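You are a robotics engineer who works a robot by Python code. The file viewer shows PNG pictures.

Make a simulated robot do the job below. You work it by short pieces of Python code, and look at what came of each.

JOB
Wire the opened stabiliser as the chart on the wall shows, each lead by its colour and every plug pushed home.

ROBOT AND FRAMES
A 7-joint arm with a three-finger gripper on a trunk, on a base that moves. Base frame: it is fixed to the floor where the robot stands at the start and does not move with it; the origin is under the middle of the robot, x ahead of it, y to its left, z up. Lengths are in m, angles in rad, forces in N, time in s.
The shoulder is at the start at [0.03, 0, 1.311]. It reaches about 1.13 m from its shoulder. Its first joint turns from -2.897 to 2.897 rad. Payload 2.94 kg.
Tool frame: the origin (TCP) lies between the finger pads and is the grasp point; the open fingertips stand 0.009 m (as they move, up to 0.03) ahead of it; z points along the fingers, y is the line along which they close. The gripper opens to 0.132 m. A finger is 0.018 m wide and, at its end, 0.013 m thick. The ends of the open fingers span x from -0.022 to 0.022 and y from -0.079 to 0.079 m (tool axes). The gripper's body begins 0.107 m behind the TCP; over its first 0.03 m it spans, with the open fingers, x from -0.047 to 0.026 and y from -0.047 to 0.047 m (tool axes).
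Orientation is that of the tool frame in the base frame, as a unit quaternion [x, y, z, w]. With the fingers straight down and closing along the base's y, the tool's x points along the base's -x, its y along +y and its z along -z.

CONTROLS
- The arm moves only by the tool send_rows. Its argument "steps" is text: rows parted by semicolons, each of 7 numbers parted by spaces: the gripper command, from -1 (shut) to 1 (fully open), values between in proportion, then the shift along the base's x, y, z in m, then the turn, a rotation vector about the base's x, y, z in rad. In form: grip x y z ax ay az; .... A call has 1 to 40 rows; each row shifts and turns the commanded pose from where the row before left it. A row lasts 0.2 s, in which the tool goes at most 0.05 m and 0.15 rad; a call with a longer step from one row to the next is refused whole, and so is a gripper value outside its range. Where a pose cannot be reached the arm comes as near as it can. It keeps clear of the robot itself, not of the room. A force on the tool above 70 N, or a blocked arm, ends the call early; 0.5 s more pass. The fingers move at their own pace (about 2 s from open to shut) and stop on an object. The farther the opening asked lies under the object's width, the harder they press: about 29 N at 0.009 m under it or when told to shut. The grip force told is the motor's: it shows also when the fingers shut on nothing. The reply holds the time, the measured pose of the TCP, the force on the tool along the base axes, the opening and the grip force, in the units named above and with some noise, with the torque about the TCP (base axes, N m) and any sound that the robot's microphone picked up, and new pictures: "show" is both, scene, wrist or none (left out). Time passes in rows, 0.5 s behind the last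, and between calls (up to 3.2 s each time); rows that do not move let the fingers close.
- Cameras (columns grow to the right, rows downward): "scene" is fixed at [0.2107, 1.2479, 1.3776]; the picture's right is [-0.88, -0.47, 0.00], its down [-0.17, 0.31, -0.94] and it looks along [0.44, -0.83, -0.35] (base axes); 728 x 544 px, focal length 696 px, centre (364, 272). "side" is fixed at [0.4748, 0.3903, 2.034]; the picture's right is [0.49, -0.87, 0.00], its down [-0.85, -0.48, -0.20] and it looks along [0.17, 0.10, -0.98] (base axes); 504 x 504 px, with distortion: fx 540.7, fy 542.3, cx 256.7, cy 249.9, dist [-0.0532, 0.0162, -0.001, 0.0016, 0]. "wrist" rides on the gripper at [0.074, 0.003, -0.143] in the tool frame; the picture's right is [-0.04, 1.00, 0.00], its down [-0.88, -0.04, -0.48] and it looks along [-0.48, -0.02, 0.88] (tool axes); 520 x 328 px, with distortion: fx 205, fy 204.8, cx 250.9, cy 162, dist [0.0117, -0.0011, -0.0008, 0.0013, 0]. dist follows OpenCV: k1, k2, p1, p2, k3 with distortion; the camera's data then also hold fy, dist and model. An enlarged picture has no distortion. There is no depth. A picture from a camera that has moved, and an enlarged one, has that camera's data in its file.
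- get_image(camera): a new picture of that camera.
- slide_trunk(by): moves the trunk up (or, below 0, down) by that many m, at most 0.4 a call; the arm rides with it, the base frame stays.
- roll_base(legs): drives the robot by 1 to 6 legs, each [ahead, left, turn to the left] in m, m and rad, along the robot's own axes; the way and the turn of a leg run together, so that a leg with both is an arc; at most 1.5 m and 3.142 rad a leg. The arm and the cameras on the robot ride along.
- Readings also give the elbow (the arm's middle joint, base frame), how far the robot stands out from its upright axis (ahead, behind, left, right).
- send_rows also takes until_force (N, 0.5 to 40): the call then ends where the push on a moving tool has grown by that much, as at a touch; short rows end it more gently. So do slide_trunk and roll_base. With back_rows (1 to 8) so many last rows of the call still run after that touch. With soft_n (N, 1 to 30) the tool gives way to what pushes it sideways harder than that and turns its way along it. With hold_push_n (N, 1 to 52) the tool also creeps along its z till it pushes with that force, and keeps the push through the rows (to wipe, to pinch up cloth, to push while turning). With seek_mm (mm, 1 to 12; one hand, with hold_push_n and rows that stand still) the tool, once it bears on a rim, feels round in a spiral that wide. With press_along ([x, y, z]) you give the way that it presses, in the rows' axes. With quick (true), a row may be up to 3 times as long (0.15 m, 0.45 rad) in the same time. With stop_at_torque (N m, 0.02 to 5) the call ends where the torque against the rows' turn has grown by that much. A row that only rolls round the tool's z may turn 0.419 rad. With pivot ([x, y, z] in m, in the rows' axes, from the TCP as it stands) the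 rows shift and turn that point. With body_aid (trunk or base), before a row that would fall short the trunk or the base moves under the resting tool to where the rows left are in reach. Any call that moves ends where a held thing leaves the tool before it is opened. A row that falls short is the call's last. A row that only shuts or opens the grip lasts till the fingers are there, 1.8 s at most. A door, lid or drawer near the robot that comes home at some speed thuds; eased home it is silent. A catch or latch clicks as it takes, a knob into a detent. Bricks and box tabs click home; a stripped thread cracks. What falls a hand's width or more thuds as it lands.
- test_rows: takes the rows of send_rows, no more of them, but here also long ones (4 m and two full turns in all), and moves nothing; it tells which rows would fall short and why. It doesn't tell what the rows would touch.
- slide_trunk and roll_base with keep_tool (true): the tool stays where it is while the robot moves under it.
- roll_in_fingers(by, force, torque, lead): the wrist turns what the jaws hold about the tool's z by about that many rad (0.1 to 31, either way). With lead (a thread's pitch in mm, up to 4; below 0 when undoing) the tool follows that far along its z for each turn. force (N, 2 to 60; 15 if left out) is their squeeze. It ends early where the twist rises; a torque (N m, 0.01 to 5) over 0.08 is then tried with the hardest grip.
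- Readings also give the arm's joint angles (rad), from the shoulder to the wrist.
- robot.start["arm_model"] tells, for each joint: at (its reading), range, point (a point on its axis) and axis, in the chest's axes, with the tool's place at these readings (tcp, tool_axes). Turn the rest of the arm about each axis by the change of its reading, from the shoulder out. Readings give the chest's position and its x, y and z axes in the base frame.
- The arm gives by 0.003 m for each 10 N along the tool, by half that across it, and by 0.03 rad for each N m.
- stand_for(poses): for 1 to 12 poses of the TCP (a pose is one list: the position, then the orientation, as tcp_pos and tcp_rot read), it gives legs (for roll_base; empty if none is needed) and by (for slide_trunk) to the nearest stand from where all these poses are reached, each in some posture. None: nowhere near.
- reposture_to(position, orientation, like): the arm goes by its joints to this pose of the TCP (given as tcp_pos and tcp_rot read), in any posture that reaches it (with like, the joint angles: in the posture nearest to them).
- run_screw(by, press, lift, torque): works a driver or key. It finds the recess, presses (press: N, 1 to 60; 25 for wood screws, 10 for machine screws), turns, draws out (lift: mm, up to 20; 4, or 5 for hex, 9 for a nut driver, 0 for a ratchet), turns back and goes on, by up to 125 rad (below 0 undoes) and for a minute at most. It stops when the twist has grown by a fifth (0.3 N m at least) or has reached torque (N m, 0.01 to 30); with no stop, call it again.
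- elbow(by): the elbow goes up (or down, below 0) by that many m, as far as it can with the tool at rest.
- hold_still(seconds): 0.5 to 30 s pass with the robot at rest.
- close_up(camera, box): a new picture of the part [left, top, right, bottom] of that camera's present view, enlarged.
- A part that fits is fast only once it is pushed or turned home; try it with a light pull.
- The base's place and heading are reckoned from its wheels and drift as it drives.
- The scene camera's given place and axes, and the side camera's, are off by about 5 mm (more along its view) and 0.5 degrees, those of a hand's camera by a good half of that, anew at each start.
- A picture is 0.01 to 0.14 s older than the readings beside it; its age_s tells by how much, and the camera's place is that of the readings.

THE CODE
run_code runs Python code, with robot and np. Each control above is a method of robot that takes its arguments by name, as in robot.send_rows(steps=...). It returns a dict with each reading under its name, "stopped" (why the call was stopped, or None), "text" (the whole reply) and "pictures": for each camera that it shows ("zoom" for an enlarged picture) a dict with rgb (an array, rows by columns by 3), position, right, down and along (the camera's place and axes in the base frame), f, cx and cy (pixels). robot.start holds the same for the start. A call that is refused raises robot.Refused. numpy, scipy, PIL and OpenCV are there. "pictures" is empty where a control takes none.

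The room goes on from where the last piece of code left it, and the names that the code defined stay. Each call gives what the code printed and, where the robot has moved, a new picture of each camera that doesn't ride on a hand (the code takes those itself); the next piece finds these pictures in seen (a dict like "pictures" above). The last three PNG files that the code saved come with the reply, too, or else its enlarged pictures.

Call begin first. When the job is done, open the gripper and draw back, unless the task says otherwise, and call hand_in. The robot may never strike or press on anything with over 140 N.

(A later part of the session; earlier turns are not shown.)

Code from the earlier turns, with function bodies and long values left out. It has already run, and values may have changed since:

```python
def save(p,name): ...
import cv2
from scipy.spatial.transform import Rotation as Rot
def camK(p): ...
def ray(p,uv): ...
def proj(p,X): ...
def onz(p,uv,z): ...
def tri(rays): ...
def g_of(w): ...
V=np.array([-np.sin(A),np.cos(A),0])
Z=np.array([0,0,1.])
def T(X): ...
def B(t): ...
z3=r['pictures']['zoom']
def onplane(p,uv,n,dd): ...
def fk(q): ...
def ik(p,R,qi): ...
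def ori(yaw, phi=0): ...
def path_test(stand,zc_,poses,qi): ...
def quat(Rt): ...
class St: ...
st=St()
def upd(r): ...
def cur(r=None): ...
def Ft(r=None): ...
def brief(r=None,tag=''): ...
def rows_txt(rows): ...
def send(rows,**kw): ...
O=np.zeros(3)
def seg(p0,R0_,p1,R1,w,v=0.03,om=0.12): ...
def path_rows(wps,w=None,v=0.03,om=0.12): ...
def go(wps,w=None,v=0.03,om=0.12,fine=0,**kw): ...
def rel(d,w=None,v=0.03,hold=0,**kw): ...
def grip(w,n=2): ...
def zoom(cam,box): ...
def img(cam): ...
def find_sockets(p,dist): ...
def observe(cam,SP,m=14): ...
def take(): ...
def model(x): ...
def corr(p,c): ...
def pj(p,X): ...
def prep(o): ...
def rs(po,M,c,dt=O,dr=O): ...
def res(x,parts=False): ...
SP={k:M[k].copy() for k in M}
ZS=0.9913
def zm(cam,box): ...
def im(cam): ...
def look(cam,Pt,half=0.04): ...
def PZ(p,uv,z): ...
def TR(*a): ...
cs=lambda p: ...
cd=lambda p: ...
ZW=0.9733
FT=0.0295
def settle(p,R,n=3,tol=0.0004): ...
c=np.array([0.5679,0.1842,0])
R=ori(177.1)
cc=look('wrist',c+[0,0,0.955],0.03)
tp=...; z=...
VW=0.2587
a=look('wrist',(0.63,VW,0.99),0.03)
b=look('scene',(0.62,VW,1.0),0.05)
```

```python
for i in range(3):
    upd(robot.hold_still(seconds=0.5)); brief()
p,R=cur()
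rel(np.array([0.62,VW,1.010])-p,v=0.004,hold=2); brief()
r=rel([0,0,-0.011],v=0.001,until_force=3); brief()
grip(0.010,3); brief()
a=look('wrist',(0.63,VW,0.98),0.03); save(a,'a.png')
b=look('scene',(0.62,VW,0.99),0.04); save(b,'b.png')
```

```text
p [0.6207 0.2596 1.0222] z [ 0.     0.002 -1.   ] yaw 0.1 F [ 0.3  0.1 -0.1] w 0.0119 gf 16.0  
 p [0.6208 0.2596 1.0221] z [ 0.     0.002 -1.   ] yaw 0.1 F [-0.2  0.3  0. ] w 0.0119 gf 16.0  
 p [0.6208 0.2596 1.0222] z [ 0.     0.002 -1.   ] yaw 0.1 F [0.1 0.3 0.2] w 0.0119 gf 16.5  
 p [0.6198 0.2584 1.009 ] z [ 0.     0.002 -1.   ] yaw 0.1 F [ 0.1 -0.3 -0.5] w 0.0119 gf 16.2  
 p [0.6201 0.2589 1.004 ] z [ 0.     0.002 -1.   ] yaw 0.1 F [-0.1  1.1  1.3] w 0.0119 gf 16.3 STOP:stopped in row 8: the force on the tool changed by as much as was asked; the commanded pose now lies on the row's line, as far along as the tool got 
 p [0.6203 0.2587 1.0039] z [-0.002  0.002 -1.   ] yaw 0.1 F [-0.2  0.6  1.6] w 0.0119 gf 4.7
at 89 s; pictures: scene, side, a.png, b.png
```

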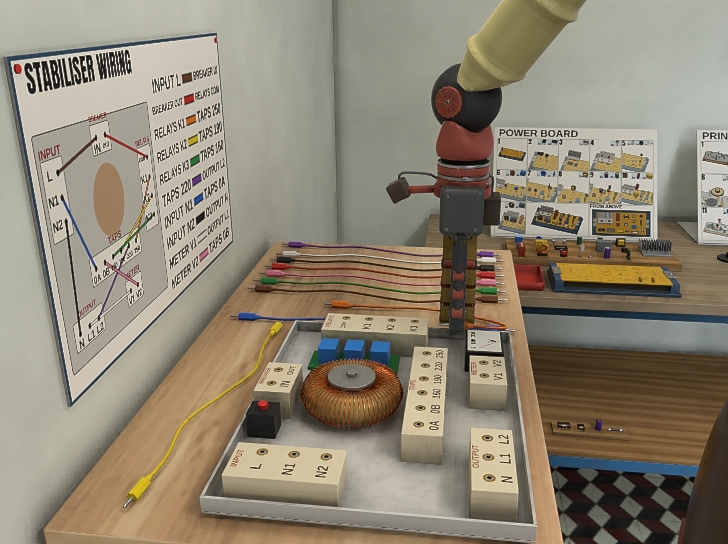

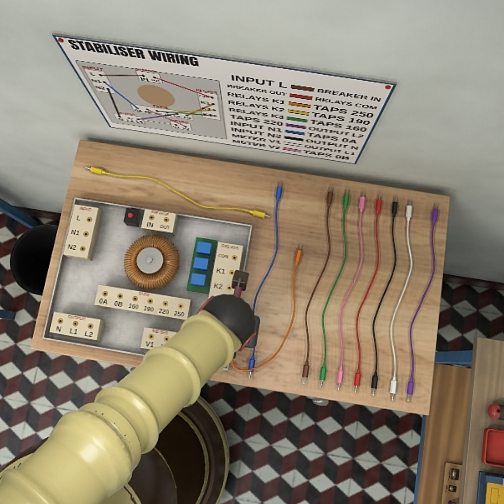

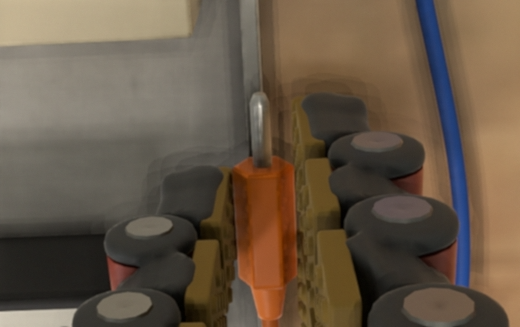

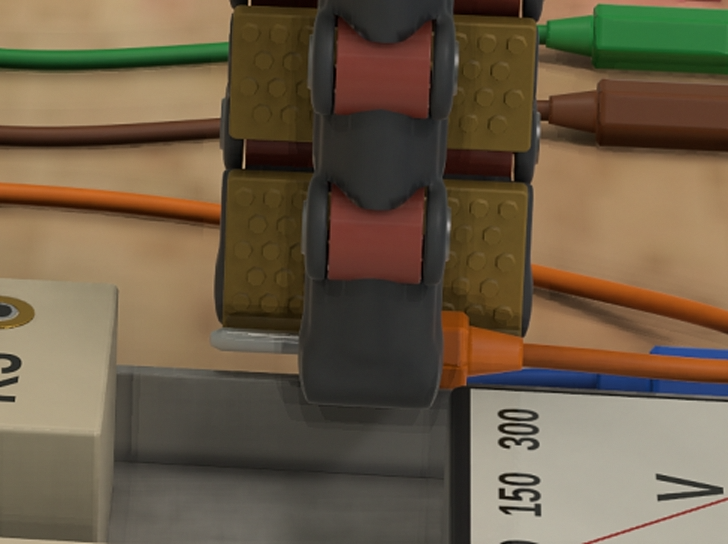

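```python
def tool(X,r=None):
    p,R=cur(r); return R.T@(np.array(X)-p)
def inplane(pic,uv):
    p,R=cur(); return tool(T(onplane(pic,uv,B(R[:,1]),B(R[:,1])@B(p))))
print(TR(a,(260,97),b,(215,338)), inplane(b,(212,338)),inplane(b,(522,353)),inplane(b,(467,350)))
def pivot_rows(p,R,C,axis,deg,shift=O,step=2.5,w=None):
    w=st.w if w is None else w
    n=max(1,int(np.ceil(abs(deg)/step))); rows=[]; dr=np.array(axis)*np.radians(deg)/n; Rm=Rot.from_rotvec(dr).as_matrix(); C=np.array(C,float); sh=np.array(shift)/n
    for i in range(n):
        p1=C+Rm@(p-C)+sh; C=C+sh; rows.append((w,p1-p,dr)); p=p1
    return rows
rel([0,0,-0.003],v=0.001,hold=2); brief()
C=np.array([0.62,VW,ZW+0.0055])
p,R=cur(); print('C in tool',tool(C))
send(pivot_rows(p,R,C,-V,15,[0,0,-0.0005])+[(st.w,O,O)]*2); brief(); print('C in tool',tool(C))
b=look('scene',(0.62,VW,0.99),0.04); save(b,'a.png')
p,R=cur()
send(pivot_rows(p,R,C,-V,15,[0,0,-0.0005])+[(st.w,O,O)]*2); brief(); print('C in tool',tool(C))
b=look('scene',(0.62,VW,0.99),0.04); save(b,'b.png')
a=look('wrist',(0.63,VW,0.98),0.03); save(a,'c.png')
```

```text
(array([0.6416, 0.2581, 0.9778]), array([0.0001, 0.0001])) [0.0216 0.     0.0258] [-0.0238 -0.      0.0257] [-0.0158 -0.      0.0257]
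 p [0.6197 0.2576 1.0012] z [ 0.  0. -1.] yaw 0.1 F [-0.8 -0.7  2.8] w 0.0110 gf 2.9  
C in tool [ 0.0003 -0.0011  0.0224]
 p [0.6142 0.257  0.9999] z [ 0.242  0.094 -0.966] yaw 0.7 F [ 1.2  0.6 -0.1] w 0.0116 gf 2.2 STOP:stopped in row 8: the held thing left the tool; the commanded pose is now the measured one 
C in tool [0.0005 0.0004 0.0219]
 p [0.6085 0.2541 0.9967] z [ 0.467  0.172 -0.868] yaw 2.5 F [ 0.5 -0.2  1.1] w 0.0116 gf 4.1  
C in tool [ 0.0016 -0.0009  0.0217]
at 94 s; pictures: scene, side, a.png, b.png, c.png
```

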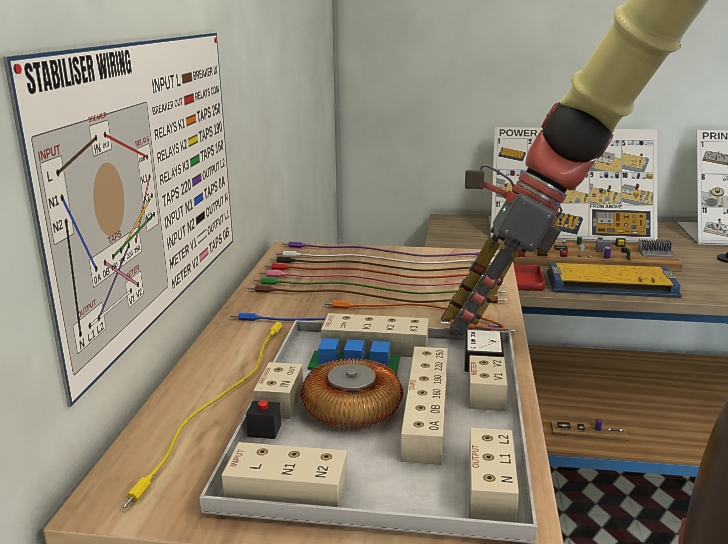

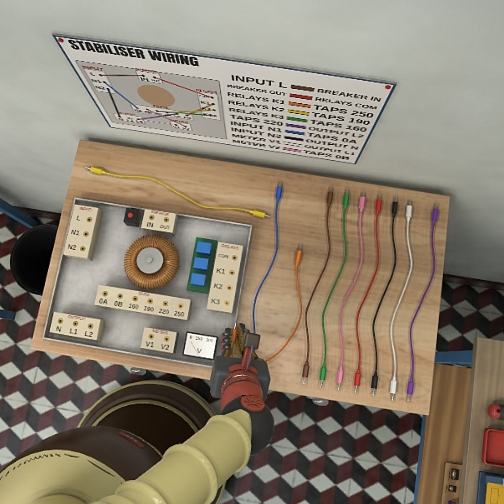

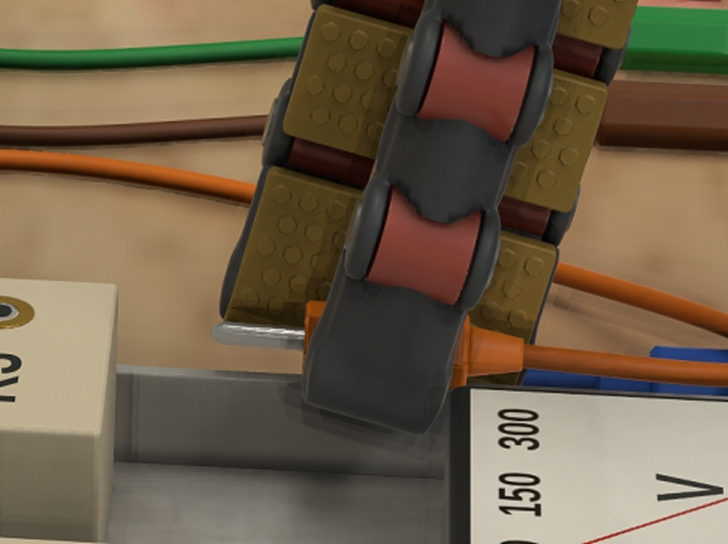

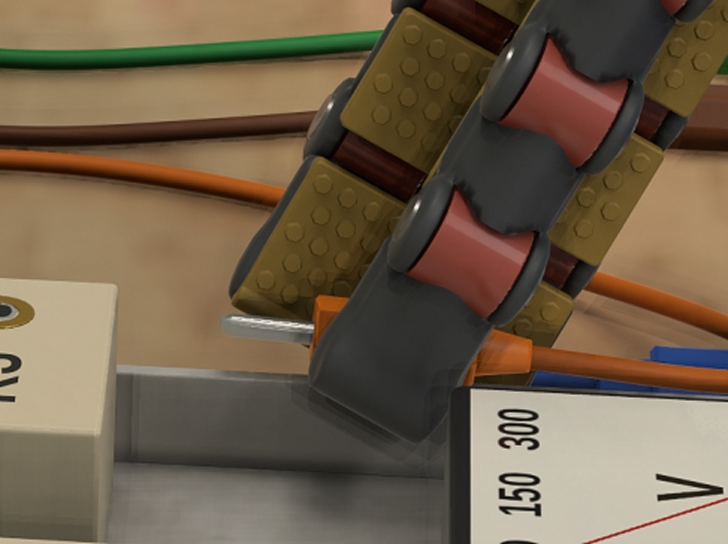

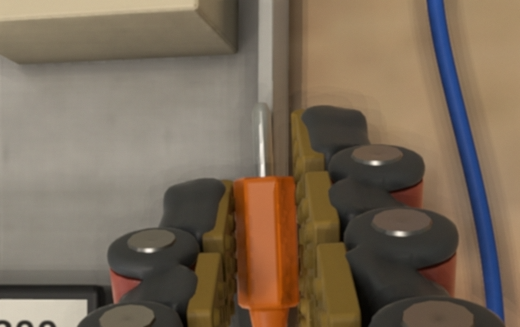

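```python
eu=np.array([1.,0,0]);ev=np.array([0,1.,0]);ez=Z
def about(C,ct,R1,w=None,step=2.5,hold=2):
    # move so that tool point ct ends at C with orientation R1, turning about that point
    w=st.w if w is None else w
    p,R=cur(); ct=np.array(ct,float); C0=p+R@ct; dr=Rot.from_matrix(R1@R.T).as_rotvec()
    n=max(1,int(np.ceil(np.degrees(np.linalg.norm(dr))/step)),int(np.ceil(np.linalg.norm(C-C0)/0.01))); rows=[]
    for i in range(1,n+1):
        Ri=Rot.from_rotvec(dr*i/n).as_matrix()@R; pi=C0+(C-C0)*i/n-Ri@ct
        rows.append((w,pi-p,dr/n)); p=pi
    return rows+[(w,O,O)]*hold
send(about(C,[0.001,0,0.0215],ori(0,30))); brief(); print('C in tool',tool(C))
a=look('wrist',(0.63,VW,0.98),0.03); save(a,'a.png')
send(about(C,[0.0015,0,0.021],ori(0,45))); brief(); print('C in tool',tool(C))
b=look('scene',(0.62,VW,0.99),0.04); save(b,'b.png')
a=look('wrist',(0.63,VW,0.98),0.03); save(a,'c.png')
```

```text
p [0.6102 0.2597 0.9976] z [ 0.501  0.004 -0.866] yaw 0.2 F [ 0.1 -0.1  0.1] w 0.0116 gf 4.9  
C in tool [-0.0009  0.0011  0.0212]
 p [0.604  0.2588 0.9924] z [ 0.704 -0.005 -0.71 ] yaw 359.7 F [-0.   0.   0.2] w 0.0116 gf 4.0  
C in tool [ 0.0018 -0.0001  0.0209]
at 98 s; pictures: scene, side, a.png, b.png, c.png
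```

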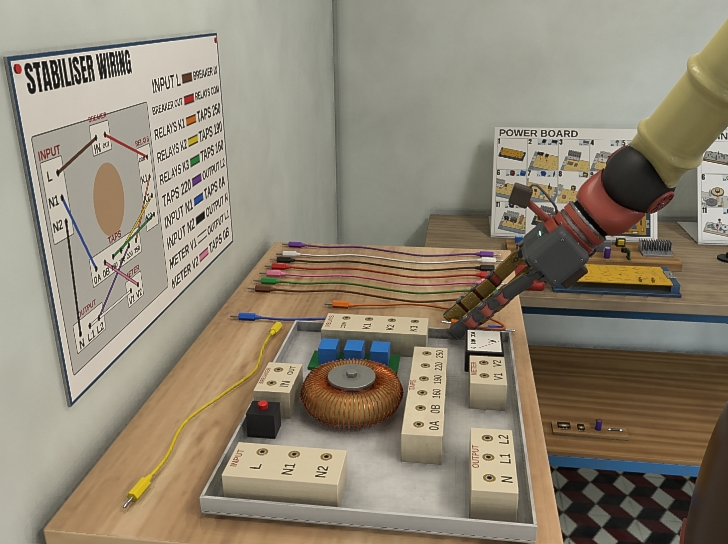

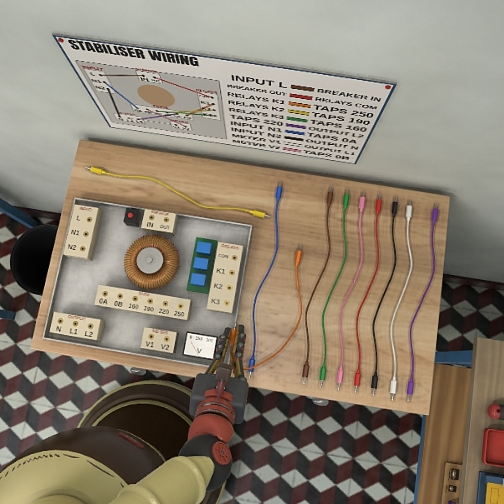

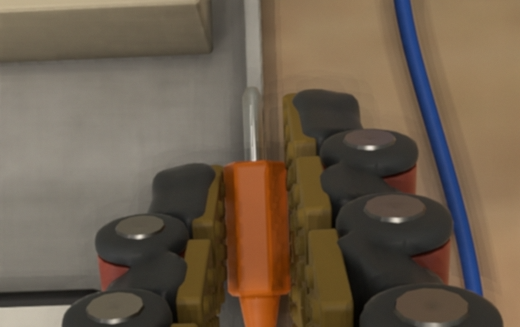

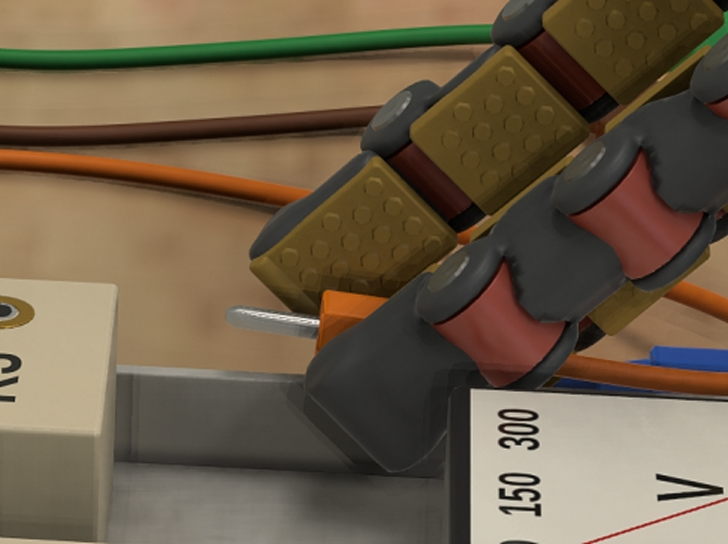

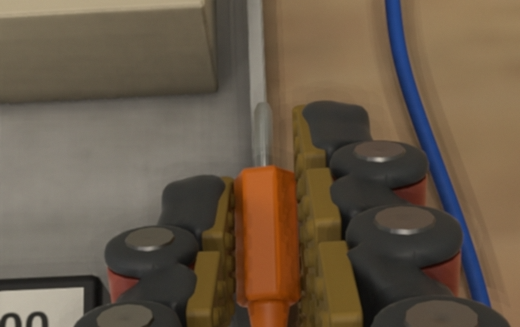

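```python
print(TR(a,(263,106),b,(230,315)), inplane(b,(226,315)),inplane(b,(320,325)))
print(robot.test_rows(steps=rows_txt(about(C,[0.002,0,0.021],ori(0,85),step=5)))['text'])
send(about(C,[0.002,0,0.0215],ori(0,65))); brief(); print('C in tool',tool(C),st.r['joint angles'])
b=look('scene',(0.61,VW,0.99),0.04); save(b,'b.png')
a=look('wrist',(0.63,VW,0.98),0.03); save(a,'c.png')
```

```text
(array([0.6399, 0.2578, 0.9819]), array([0.0006, 0.0006])) [ 0.0181 -0.      0.0328] [ 0.0077 -0.      0.0236]
every row is in reach
 p [0.6002 0.2578 0.9857] z [ 0.911  0.006 -0.413] yaw 0.4 F [ 0.5 -0.3  0.4] w 0.0112 gf 3.5  
C in tool [ 0.0019 -0.0008  0.0209] [0.684, -0.569, 1.669, 1.66, 1.915, 0.981, 0.393]
at 101 s; pictures: scene, side, b.png, c.png
```

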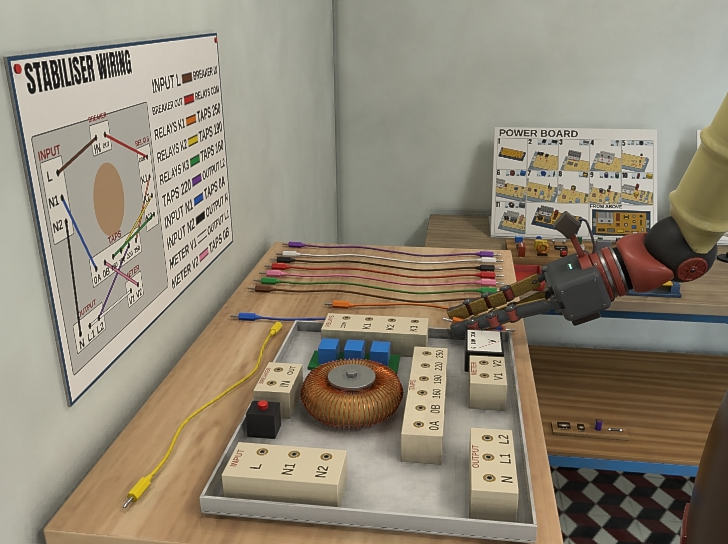

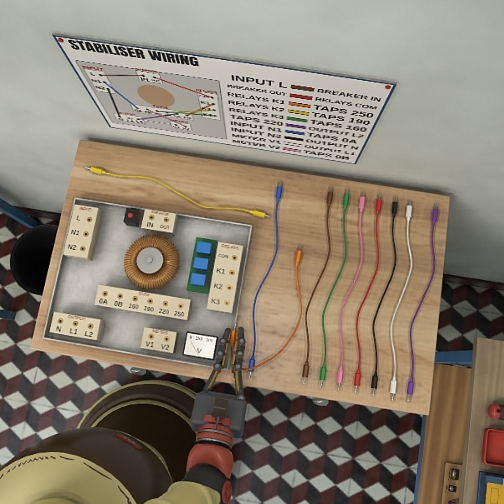

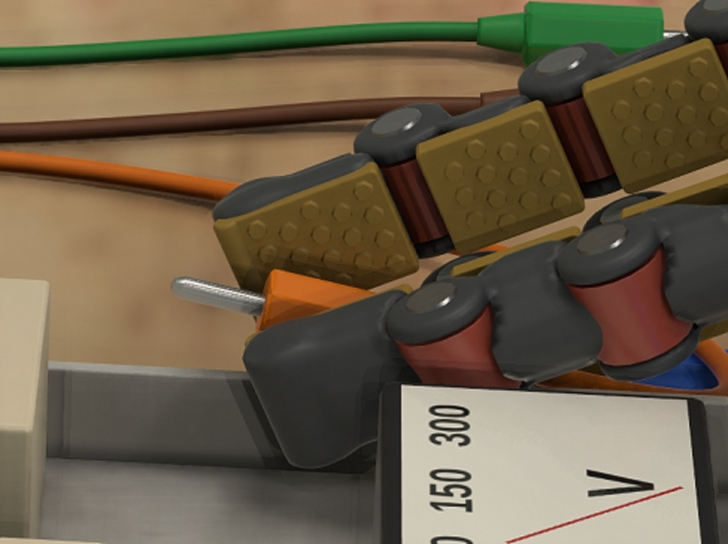

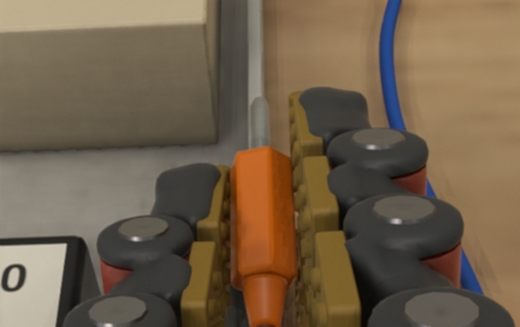

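```python
print(inplane(b,(172,286)),inplane(b,(264,303)))
grip(0.006,3); brief()
rel([0,0,0.03],v=0.01); 
C2=np.array([0.62,VW,1.02])
send(about(C2,[0,0,0.022],ori(0,0),step=5)); brief(); print(st.r['joint angles'])
b=look('scene',C2-[0,0,0.005],0.025); save(b,'b.png')
a=look('wrist',C2,0.025); save(a,'c.png')
```

```text
[0.0158 0.     0.0343] [0.0083 0.     0.0228]
 p [0.5987 0.2574 0.9861] z [ 0.909  0.005 -0.416] yaw 0.3 F [ 0.  -0.1  0.4] w 0.0112 gf 12.6  
 p [0.6199 0.2577 1.0425] z [-0.001 -0.004 -1.   ] yaw 359.6 F [-0.2  0.2  0. ] w 0.0112 gf 12.4  
[0.197, 0.243, 0.216, 2.012, -0.003, 0.667, 2.611]
at 106 s; pictures: scene, side, b.png, c.png
```

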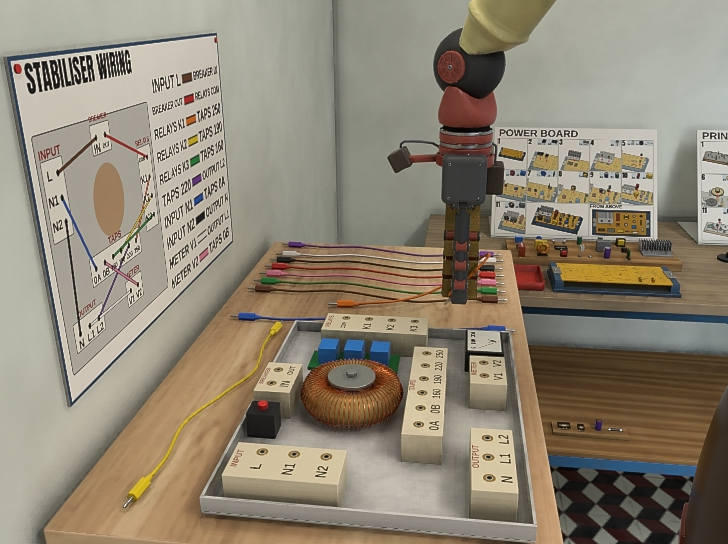

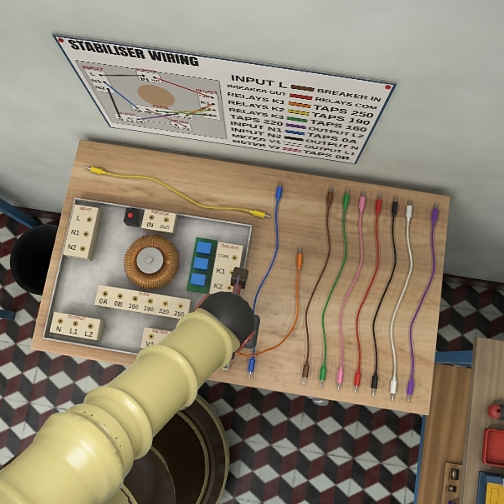

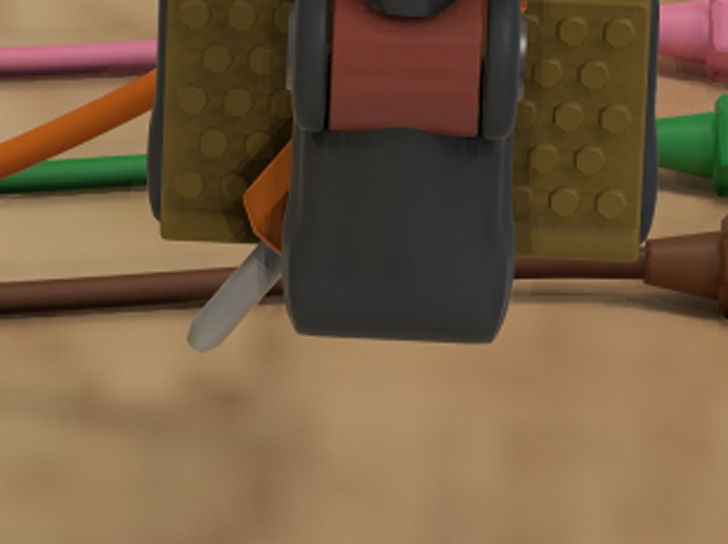

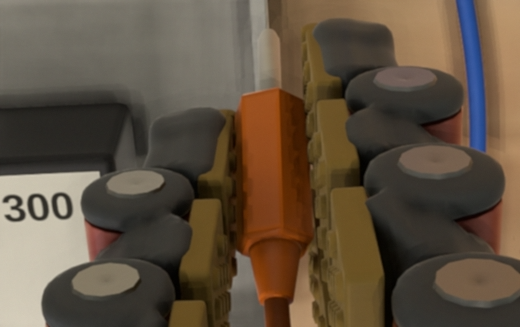

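```python
print(inplane(b,(196,346)),inplane(b,(272,250)))
print('relay corners',PZ(cd(z3),(188,276),ZS),PZ(cd(z3),(259,289),ZS))
UF=0.6515; VP=0.30
zt=ZS+FT+0.0015
go([((0.625,VP,1.042),ori(0))],v=0.015); p,R=cur(); rel(np.array([0.627,VP,zt])-p,v=0.005,hold=2); brief()
b=look('scene',(0.645,VP,0.995),0.025); save(b,'a.png')
for i in range(4):
    p,R=cur(); rel([0.005,0,0],v=0.001,hold=2); brief()
b=look('scene',(0.645,VP,0.995),0.025); save(b,'b.png')
a=look('wrist',(0.645,VP,0.995),0.025); save(a,'c.png')
```

```text
[0.0152 0.     0.0363] [ 0.0086 -0.      0.0263]
relay corners [0.6553 0.3172 0.9913] [0.6542 0.2674 0.9913]
 p [0.626  0.3008 1.023 ] z [ 0.002  0.002 -1.   ] yaw 0.2 F [ 0.1  0.2 -0.7] w 0.0112 gf 12.8  
 p [0.632  0.3013 1.0242] z [ 0.002  0.002 -1.   ] yaw 0.2 F [ 0.3  0.4 -0.6] w 0.0112 gf 12.4  
 p [0.6361 0.3002 1.0227] z [ 0.002  0.002 -1.   ] yaw 0.2 F [ 0.2 -0.1  0. ] w 0.0112 gf 12.2  
 p [0.641  0.2998 1.0222] z [-0.003  0.005 -1.   ] yaw 0.2 F [-4.4  0.8  0.8] w 0.0106 gf 11.5  
 p [0.6444 0.3008 1.0221] z [-0.005  0.005 -1.   ] yaw 0.2 F [-6.4  0.3  1.7] w 0.0101 gf 10.8
at 115 s; pictures: scene, side, a.png, b.png, c.png
```

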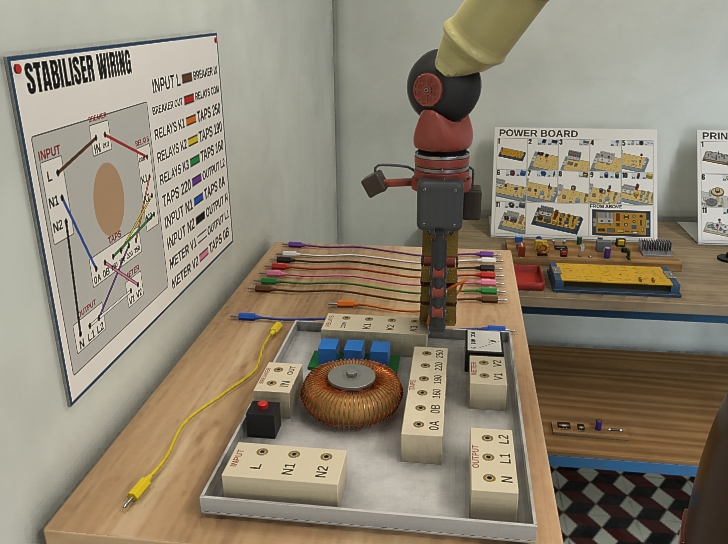

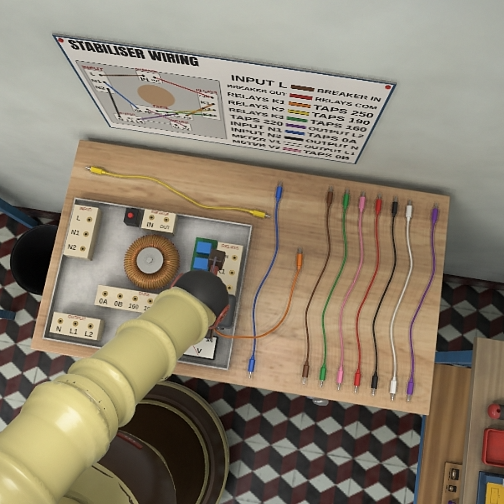

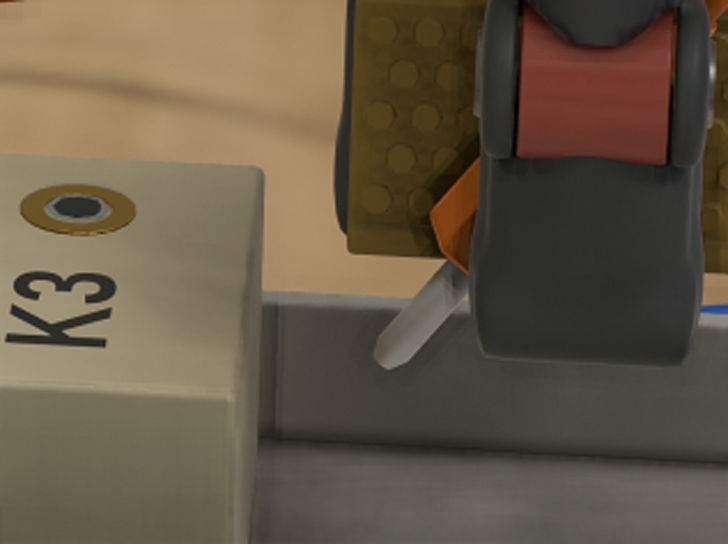

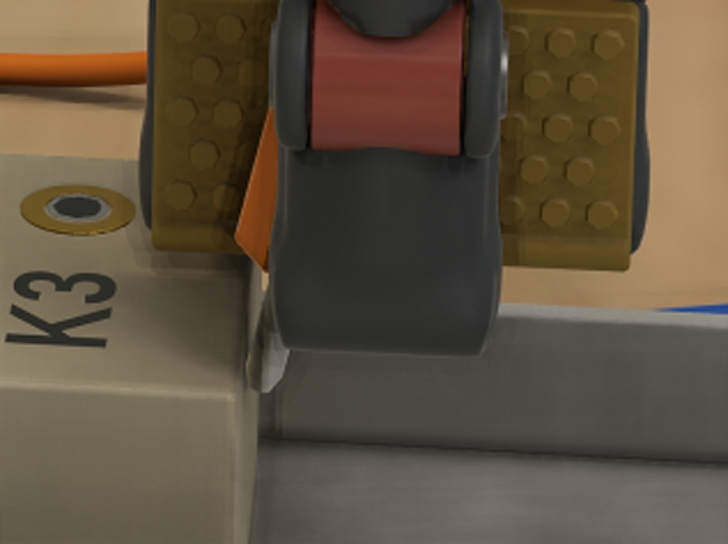

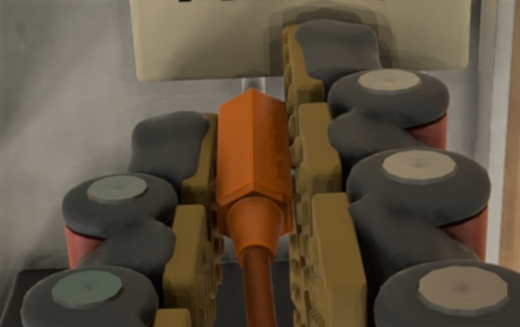

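```python
rel([0.003,0,0],v=0.001,hold=2); brief()
b=look('scene',(0.645,VP,0.995),0.025); save(b,'a.png')
rel([-0.006,0,0],v=0.002); rel([0,0,0.03],v=0.01,hold=2); brief()
p,R=cur()
b=look('scene',p-[0,0,0.025],0.025); save(b,'b.png')
a=look('wrist',p-[0,0,0.025],0.025); save(a,'c.png')
```

```text
p [0.6479 0.3002 1.0232] z [-0.003  0.005 -1.   ] yaw 0.2 F [-5.4 -0.7 -0.1] w 0.0101 gf 9.9  
 p [0.6435 0.3012 1.0517] z [ 0.003  0.004 -1.   ] yaw 0.2 F [0.1 0.  0.3] w 0.0101 gf 10.4
at 118 s; pictures: scene, side, a.png, b.png, c.png
```

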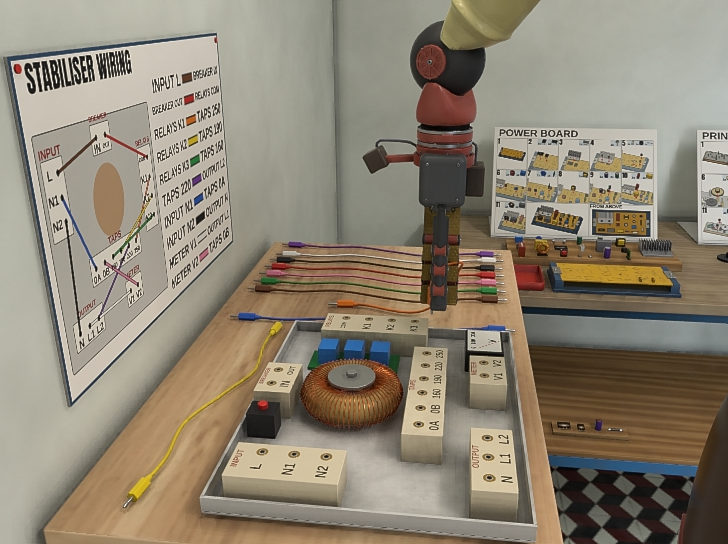

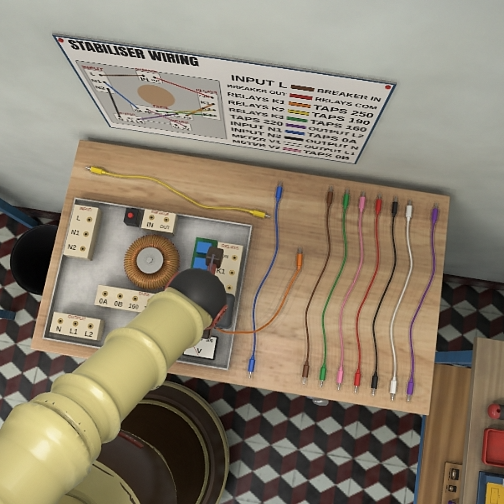

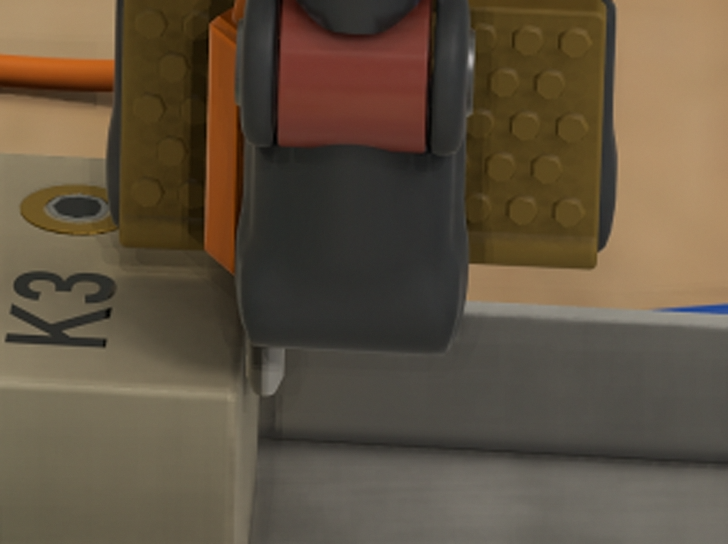

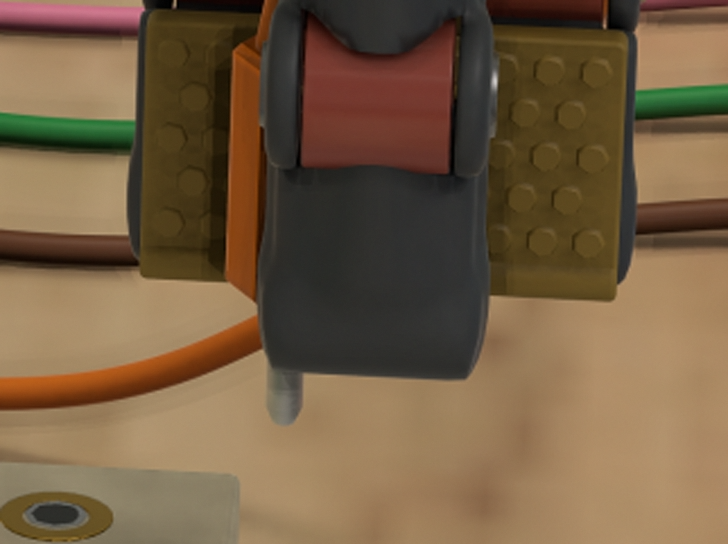

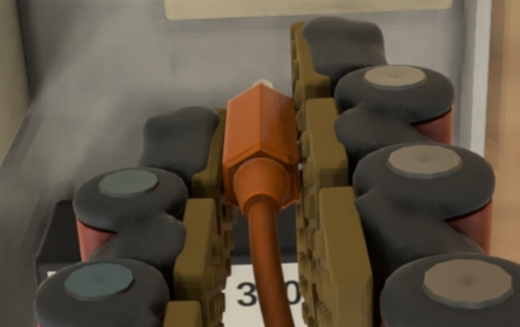

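```python
X,e=TR(a,(263,86),b,(283,417)); print(X,e,tool(X),inplane(b,(283,425)))
grip(0.002,3); brief()
tip=np.array([0.0068,0,0.0428])
def over(k,R,h,tip): return SP[k]+[0,0,h]-R@tip
R=ori(0)
go([(over('K1',R,0.02,tip),R)],v=0.015); p,_=cur(); rel(over('K1',R,0.003,tip)-p,v=0.004,hold=2); brief(); p,R=cur(); print(p+R@tip-SP['K1'])
b=look('scene',SP['K1']+[0,0,0.008],0.02); save(b,'b.png')
a=look('wrist',SP['K1']+[0,0,0.008],0.02); save(a,'c.png')
```

```text
[0.6505 0.3006 1.0115] [0.0001 0.0001] [0.0069 0.0008 0.0402] [0.0069 0.     0.0407]
 p [0.6436 0.3012 1.0522] z [ 0.001  0.004 -1.   ] yaw 0.2 F [0.1 0.2 0. ] w 0.0101 gf 28.8  
 p [0.7258 0.2804 1.0376] z [ 0.001  0.004 -1.   ] yaw 0.1 F [ 0.2  0.3 -0.3] w 0.0101 gf 29.0  
[ 0.0001 -0.0006  0.0036]
at 123 s; pictures: scene, side, b.png, c.png
```

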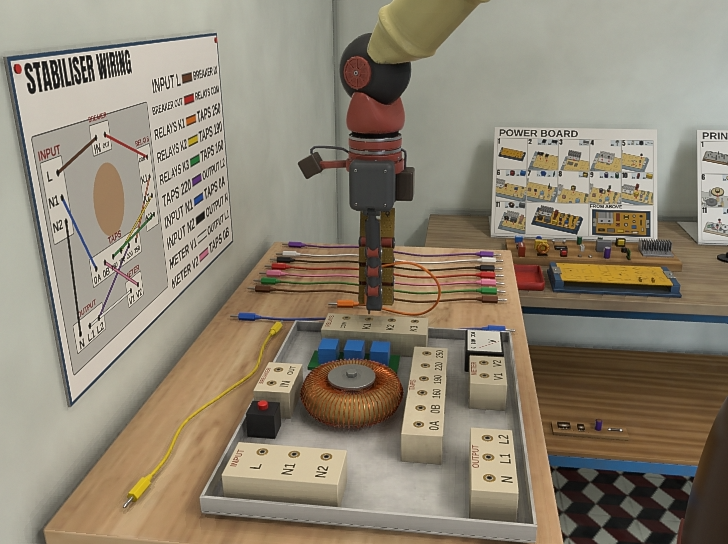

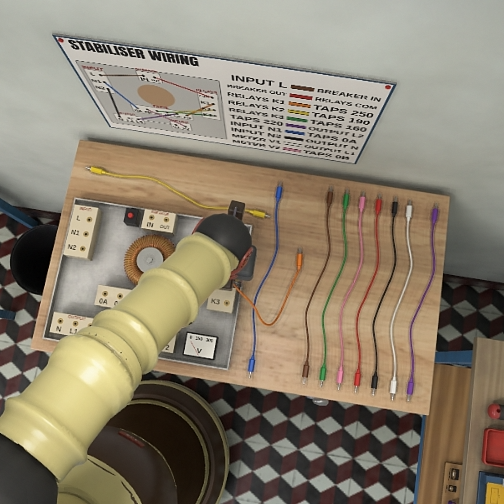

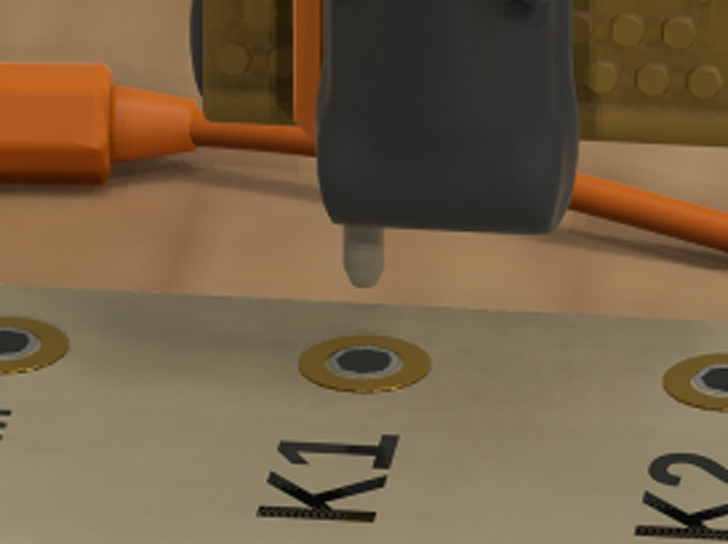

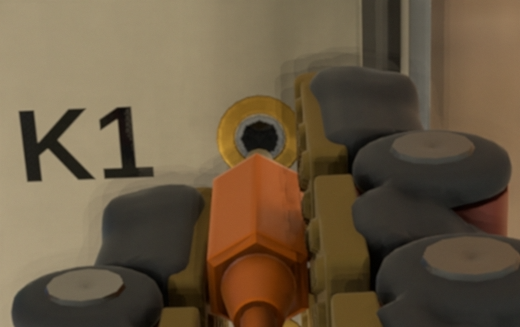

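```python
tip=np.array([0.0069,0.0004,0.0405])
def depth():
    p,R=cur(); return ZS-(p+R@tip)[2]
for i in range(5):
    r=rel([0,0,-0.003],v=0.001,until_force=10); brief(tag='d=%.4f'%depth())
    if r['stopped']: break
b=look('scene',SP['K1']+[0,0,0.008],0.02); save(b,'b.png')
a=look('wrist',SP['K1']+[0,0,0.008],0.02); save(a,'c.png')
```

```text
d=-0.0022 p [0.725  0.2802 1.034 ] z [ 0.001  0.004 -1.   ] yaw 0.1 F [-0.5 -0.2 -0.4] w 0.0101 gf 29.3  
d=0.0002 p [0.7269 0.2815 1.0316] z [ 0.001  0.004 -1.   ] yaw 0.1 F [-0.3  0.1  0.3] w 0.0101 gf 28.4  
d=0.0024 p [0.7251 0.2797 1.0294] z [ 0.007  0.003 -1.   ] yaw 0.2 F [1.1 1.8 2.5] w 0.0101 gf 28.8  
d=0.0054 p [0.7258 0.2812 1.0264] z [ 0.007  0.003 -1.   ] yaw 0.2 F [0.6 0.4 3.3] w 0.0101 gf 29.1  
d=0.0090 p [0.7257 0.2803 1.0228] z [ 0.007  0.003 -1.   ] yaw 0.2 F [1.7 0.2 4.2] w 0.0101 gf 28.8
at 127 s; pictures: scene, side, b.png, c.png
```

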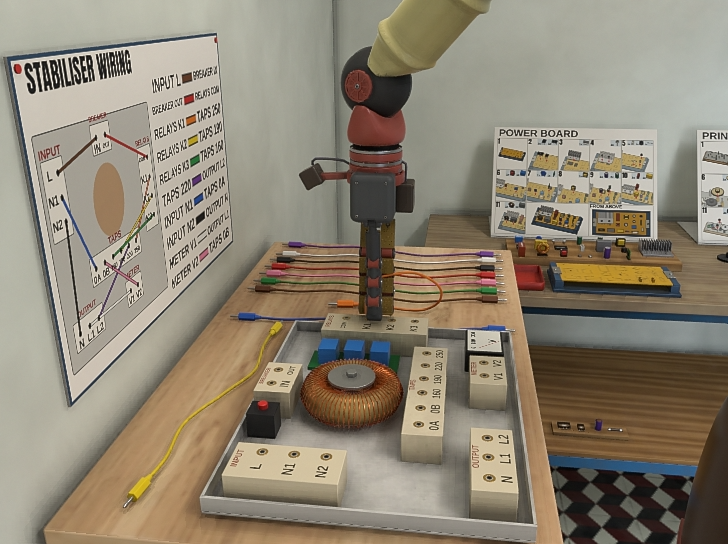

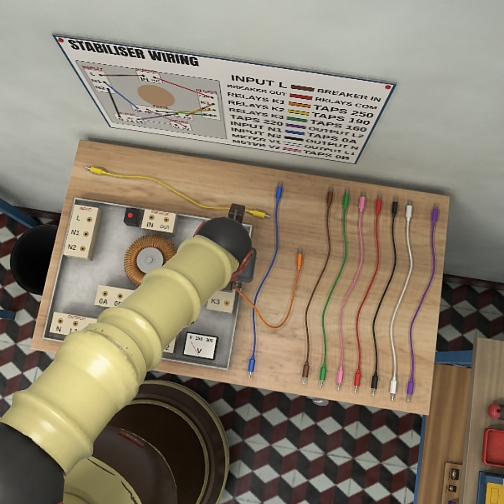

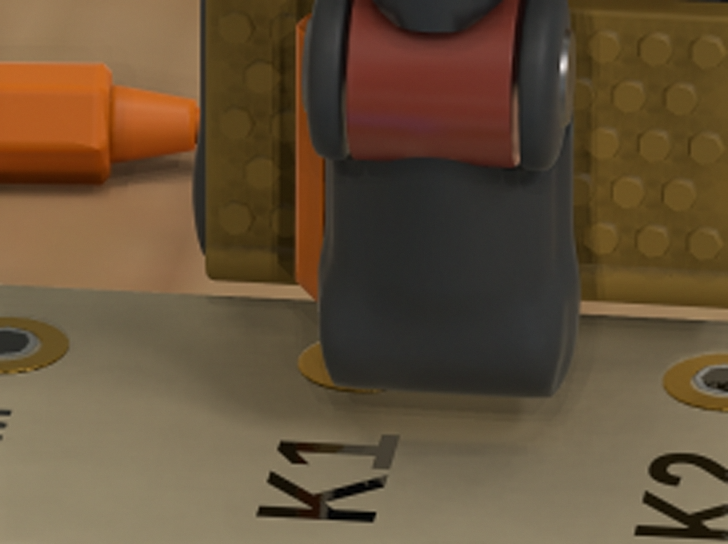

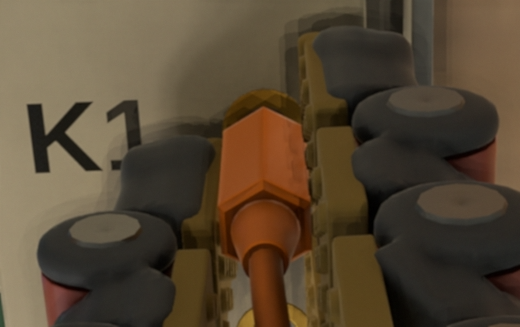

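```python
r=rel([0,0,-0.001],v=0.001,until_force=10); brief(tag='d=%.4f'%depth())
grip(0.016,2); brief()
p,R=cur(); rel(SP['K1']+[0,0.0005,FT+0.011]-p,v=0.004,hold=2); brief()
b=look('scene',SP['K1']+[0,0,0.012],0.02); save(b,'a.png')
grip(0.002,3); brief()
a=look('wrist',SP['K1']+[0,0,0.008],0.02); save(a,'b.png')
for i in range(4):
    r=rel([0,0,-0.002],v=0.0007,until_force=12); brief()
    if r['stopped'] or Ft()[2]>15: break
print(r['text'])
b=look('scene',SP['K1']+[0,0,0.008],0.02); save(b,'c.png')
```

```text
d=0.0095 p [0.7258 0.2801 1.0223] z [ 0.007  0.005 -1.   ] yaw 0.2 F [1.7 2.4 5.3] w 0.0101 gf 29.2  
 p [0.7256 0.2804 1.0224] z [ 0.005  0.005 -1.   ] yaw 0.2 F [-0.3 -0.   0.5] w 0.0154 gf 0.1  
 p [0.7314 0.2815 1.0304] z [ 0.002 -0.002 -1.   ] yaw 0.2 F [-0.1  0.  -0.2] w 0.0154 gf 0.0  
 p [0.7317 0.2815 1.0307] z [ 0.001 -0.004 -1.   ] yaw 0.2 F [ 0.2 -0.5 -0.2] w 0.0100 gf 28.5  
 p [0.7316 0.2816 1.0306] z [ 0.003 -0.007 -1.   ] yaw 0.3 F [ 0.  -0.9  4.6] w 0.0100 gf 29.0  
 p [0.7316 0.2814 1.0299] z [ 0.003 -0.005 -1.   ] yaw 0.2 F [-0.4  1.   6.6] w 0.0100 gf 28.7  
 p [0.7323 0.281  1.0277] z [ 0.001 -0.008 -1.   ] yaw 0.2 F [-3.  -1.9  9.4] w 0.0100 gf 28.9  
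 p [0.7319 0.2816 1.0252] z [ 0.003 -0.009 -1.   ] yaw 0.2 F [-1.5 -1.8  7.4] w 0.0100 gf 29.2  ['heard: snap']
time_s: 135.8
tcp_pos: [0.5897, 0.517, 1.0252]
tcp_rot: [0.984, 0.177, 0.002, 0.004]
ft_force: [-0.8, -2.2, 7.4]
ft_torque: [-0.05, 0.03, 0.02]
grip_width: 0.01
finger_force: 29.2
joint angles: [0.058, 0.4, 0.194, 1.763, -0.007, 0.777, 2.745]
elbow: [0.2625, 0.5335, 1.5598]
joints allow a turn about the tool's z of: [0.175, -5.76]
trunk travel left (down, up): [-0.255, 0.285]
robot x, y, heading: [-0.0146, 0.5402, 0.011]
stands out: [0.696, 0.27, 0.291, 0.27]
chest position: [-0.0079, 0.5448, 1.1896]
chest axes: [[0.9999, 0.0112, -0.004], [-0.0112, 0.9999, -0.0004], [0.004, 0.0005, 1.0]]
heard: snap
at 136 s; pictures: scene, side, a.png, b.png, c.png
```

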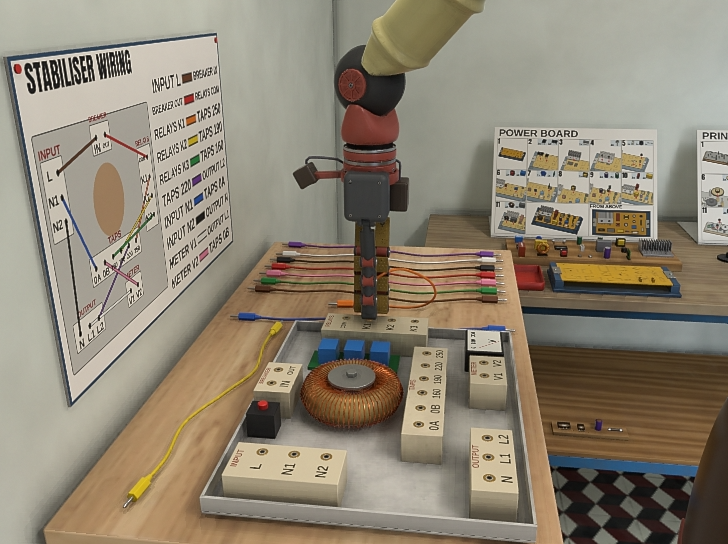

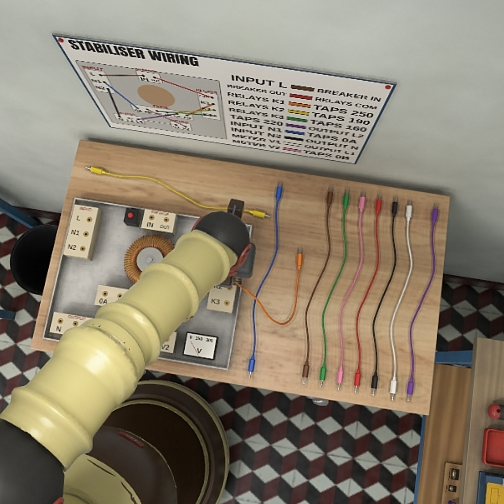

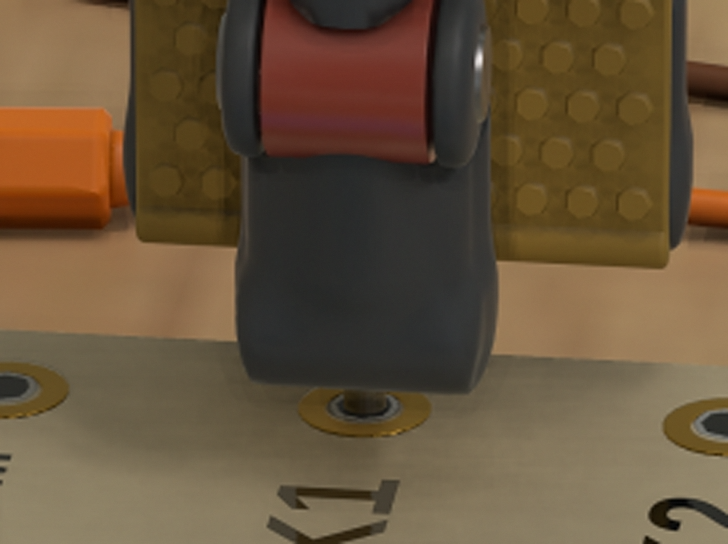

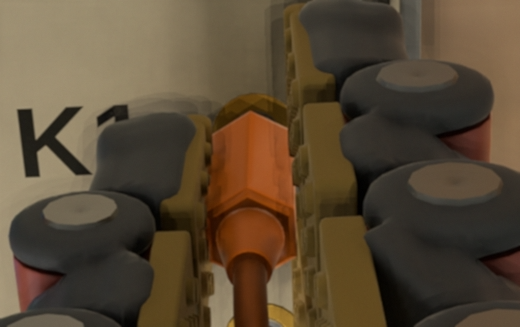

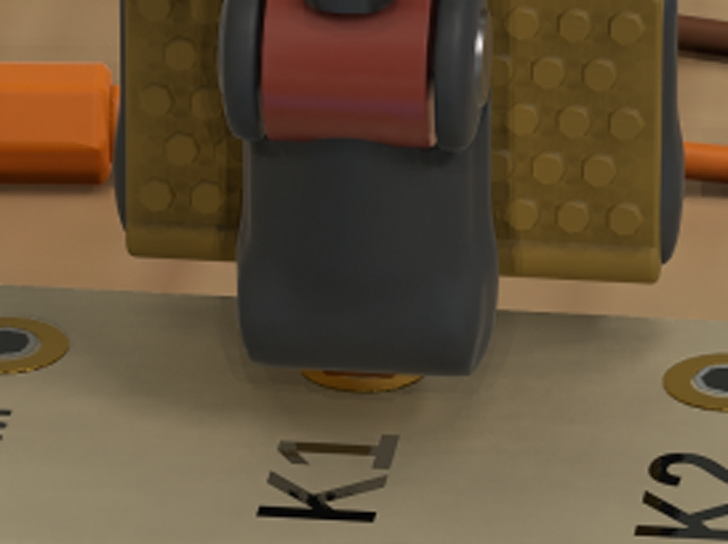

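```python
r=rel([0,0,-0.003],v=0.0007,until_force=8); brief()
for i in range(4):
    rel([0,0,0.0012],hold=2); brief()
    if Ft()[2]<-2.5: break
grip(0.018,2); brief()
rel([0,0,0.05],v=0.01); brief()
a=look('scene',SP['K1']+[0,0,0.015],0.03); save(a,'a.png')
p,R=cur(); go([(p+[0,0,0.08],R)]); go([((0.62,0.50,1.22),ori(90))])
b=look('scene',SP['K1']+[0,-0.03,0.03],0.09); save(b,'b.png')
c=look('side',(0.71,0.21,0.97),0.13); save(c,'c.png')
```

```text
p [0.734  0.281  1.0243] z [ 0.003 -0.007 -1.   ] yaw 0.2 F [-1.3 -1.7 12.2] w 0.0100 gf 29.3  
 p [0.7341 0.281  1.0242] z [ 0.003 -0.007 -1.   ] yaw 0.2 F [-2.  -1.2  9.9] w 0.0100 gf 29.2  
 p [0.7341 0.2809 1.0242] z [ 0.001 -0.004 -1.   ] yaw 0.3 F [-1.   0.8  7.8] w 0.0100 gf 29.0  
 p [0.7341 0.2809 1.0242] z [ 0.002 -0.002 -1.   ] yaw 0.3 F [-0.6  0.6  3.6] w 0.0100 gf 29.0  
 p [0.734  0.2809 1.0242] z [ 0.002 -0.002 -1.   ] yaw 0.3 F [0.8 0.2 1.3] w 0.0100 gf 28.8  
 p [0.7327 0.2814 1.0249] z [ 0.001 -0.004 -1.   ] yaw 0.3 F [ 0.4 -0.1  0.4] w 0.0178 gf 0.0  
 p [0.7301 0.2827 1.0735] z [ 0.001 -0.004 -1.   ] yaw 0.3 F [-0.6 -0.2 -0.4] w 0.0178 gf 0.1  ['heard: pop']
at 148 s; pictures: scene, side, a.png, b.png, c.png
```

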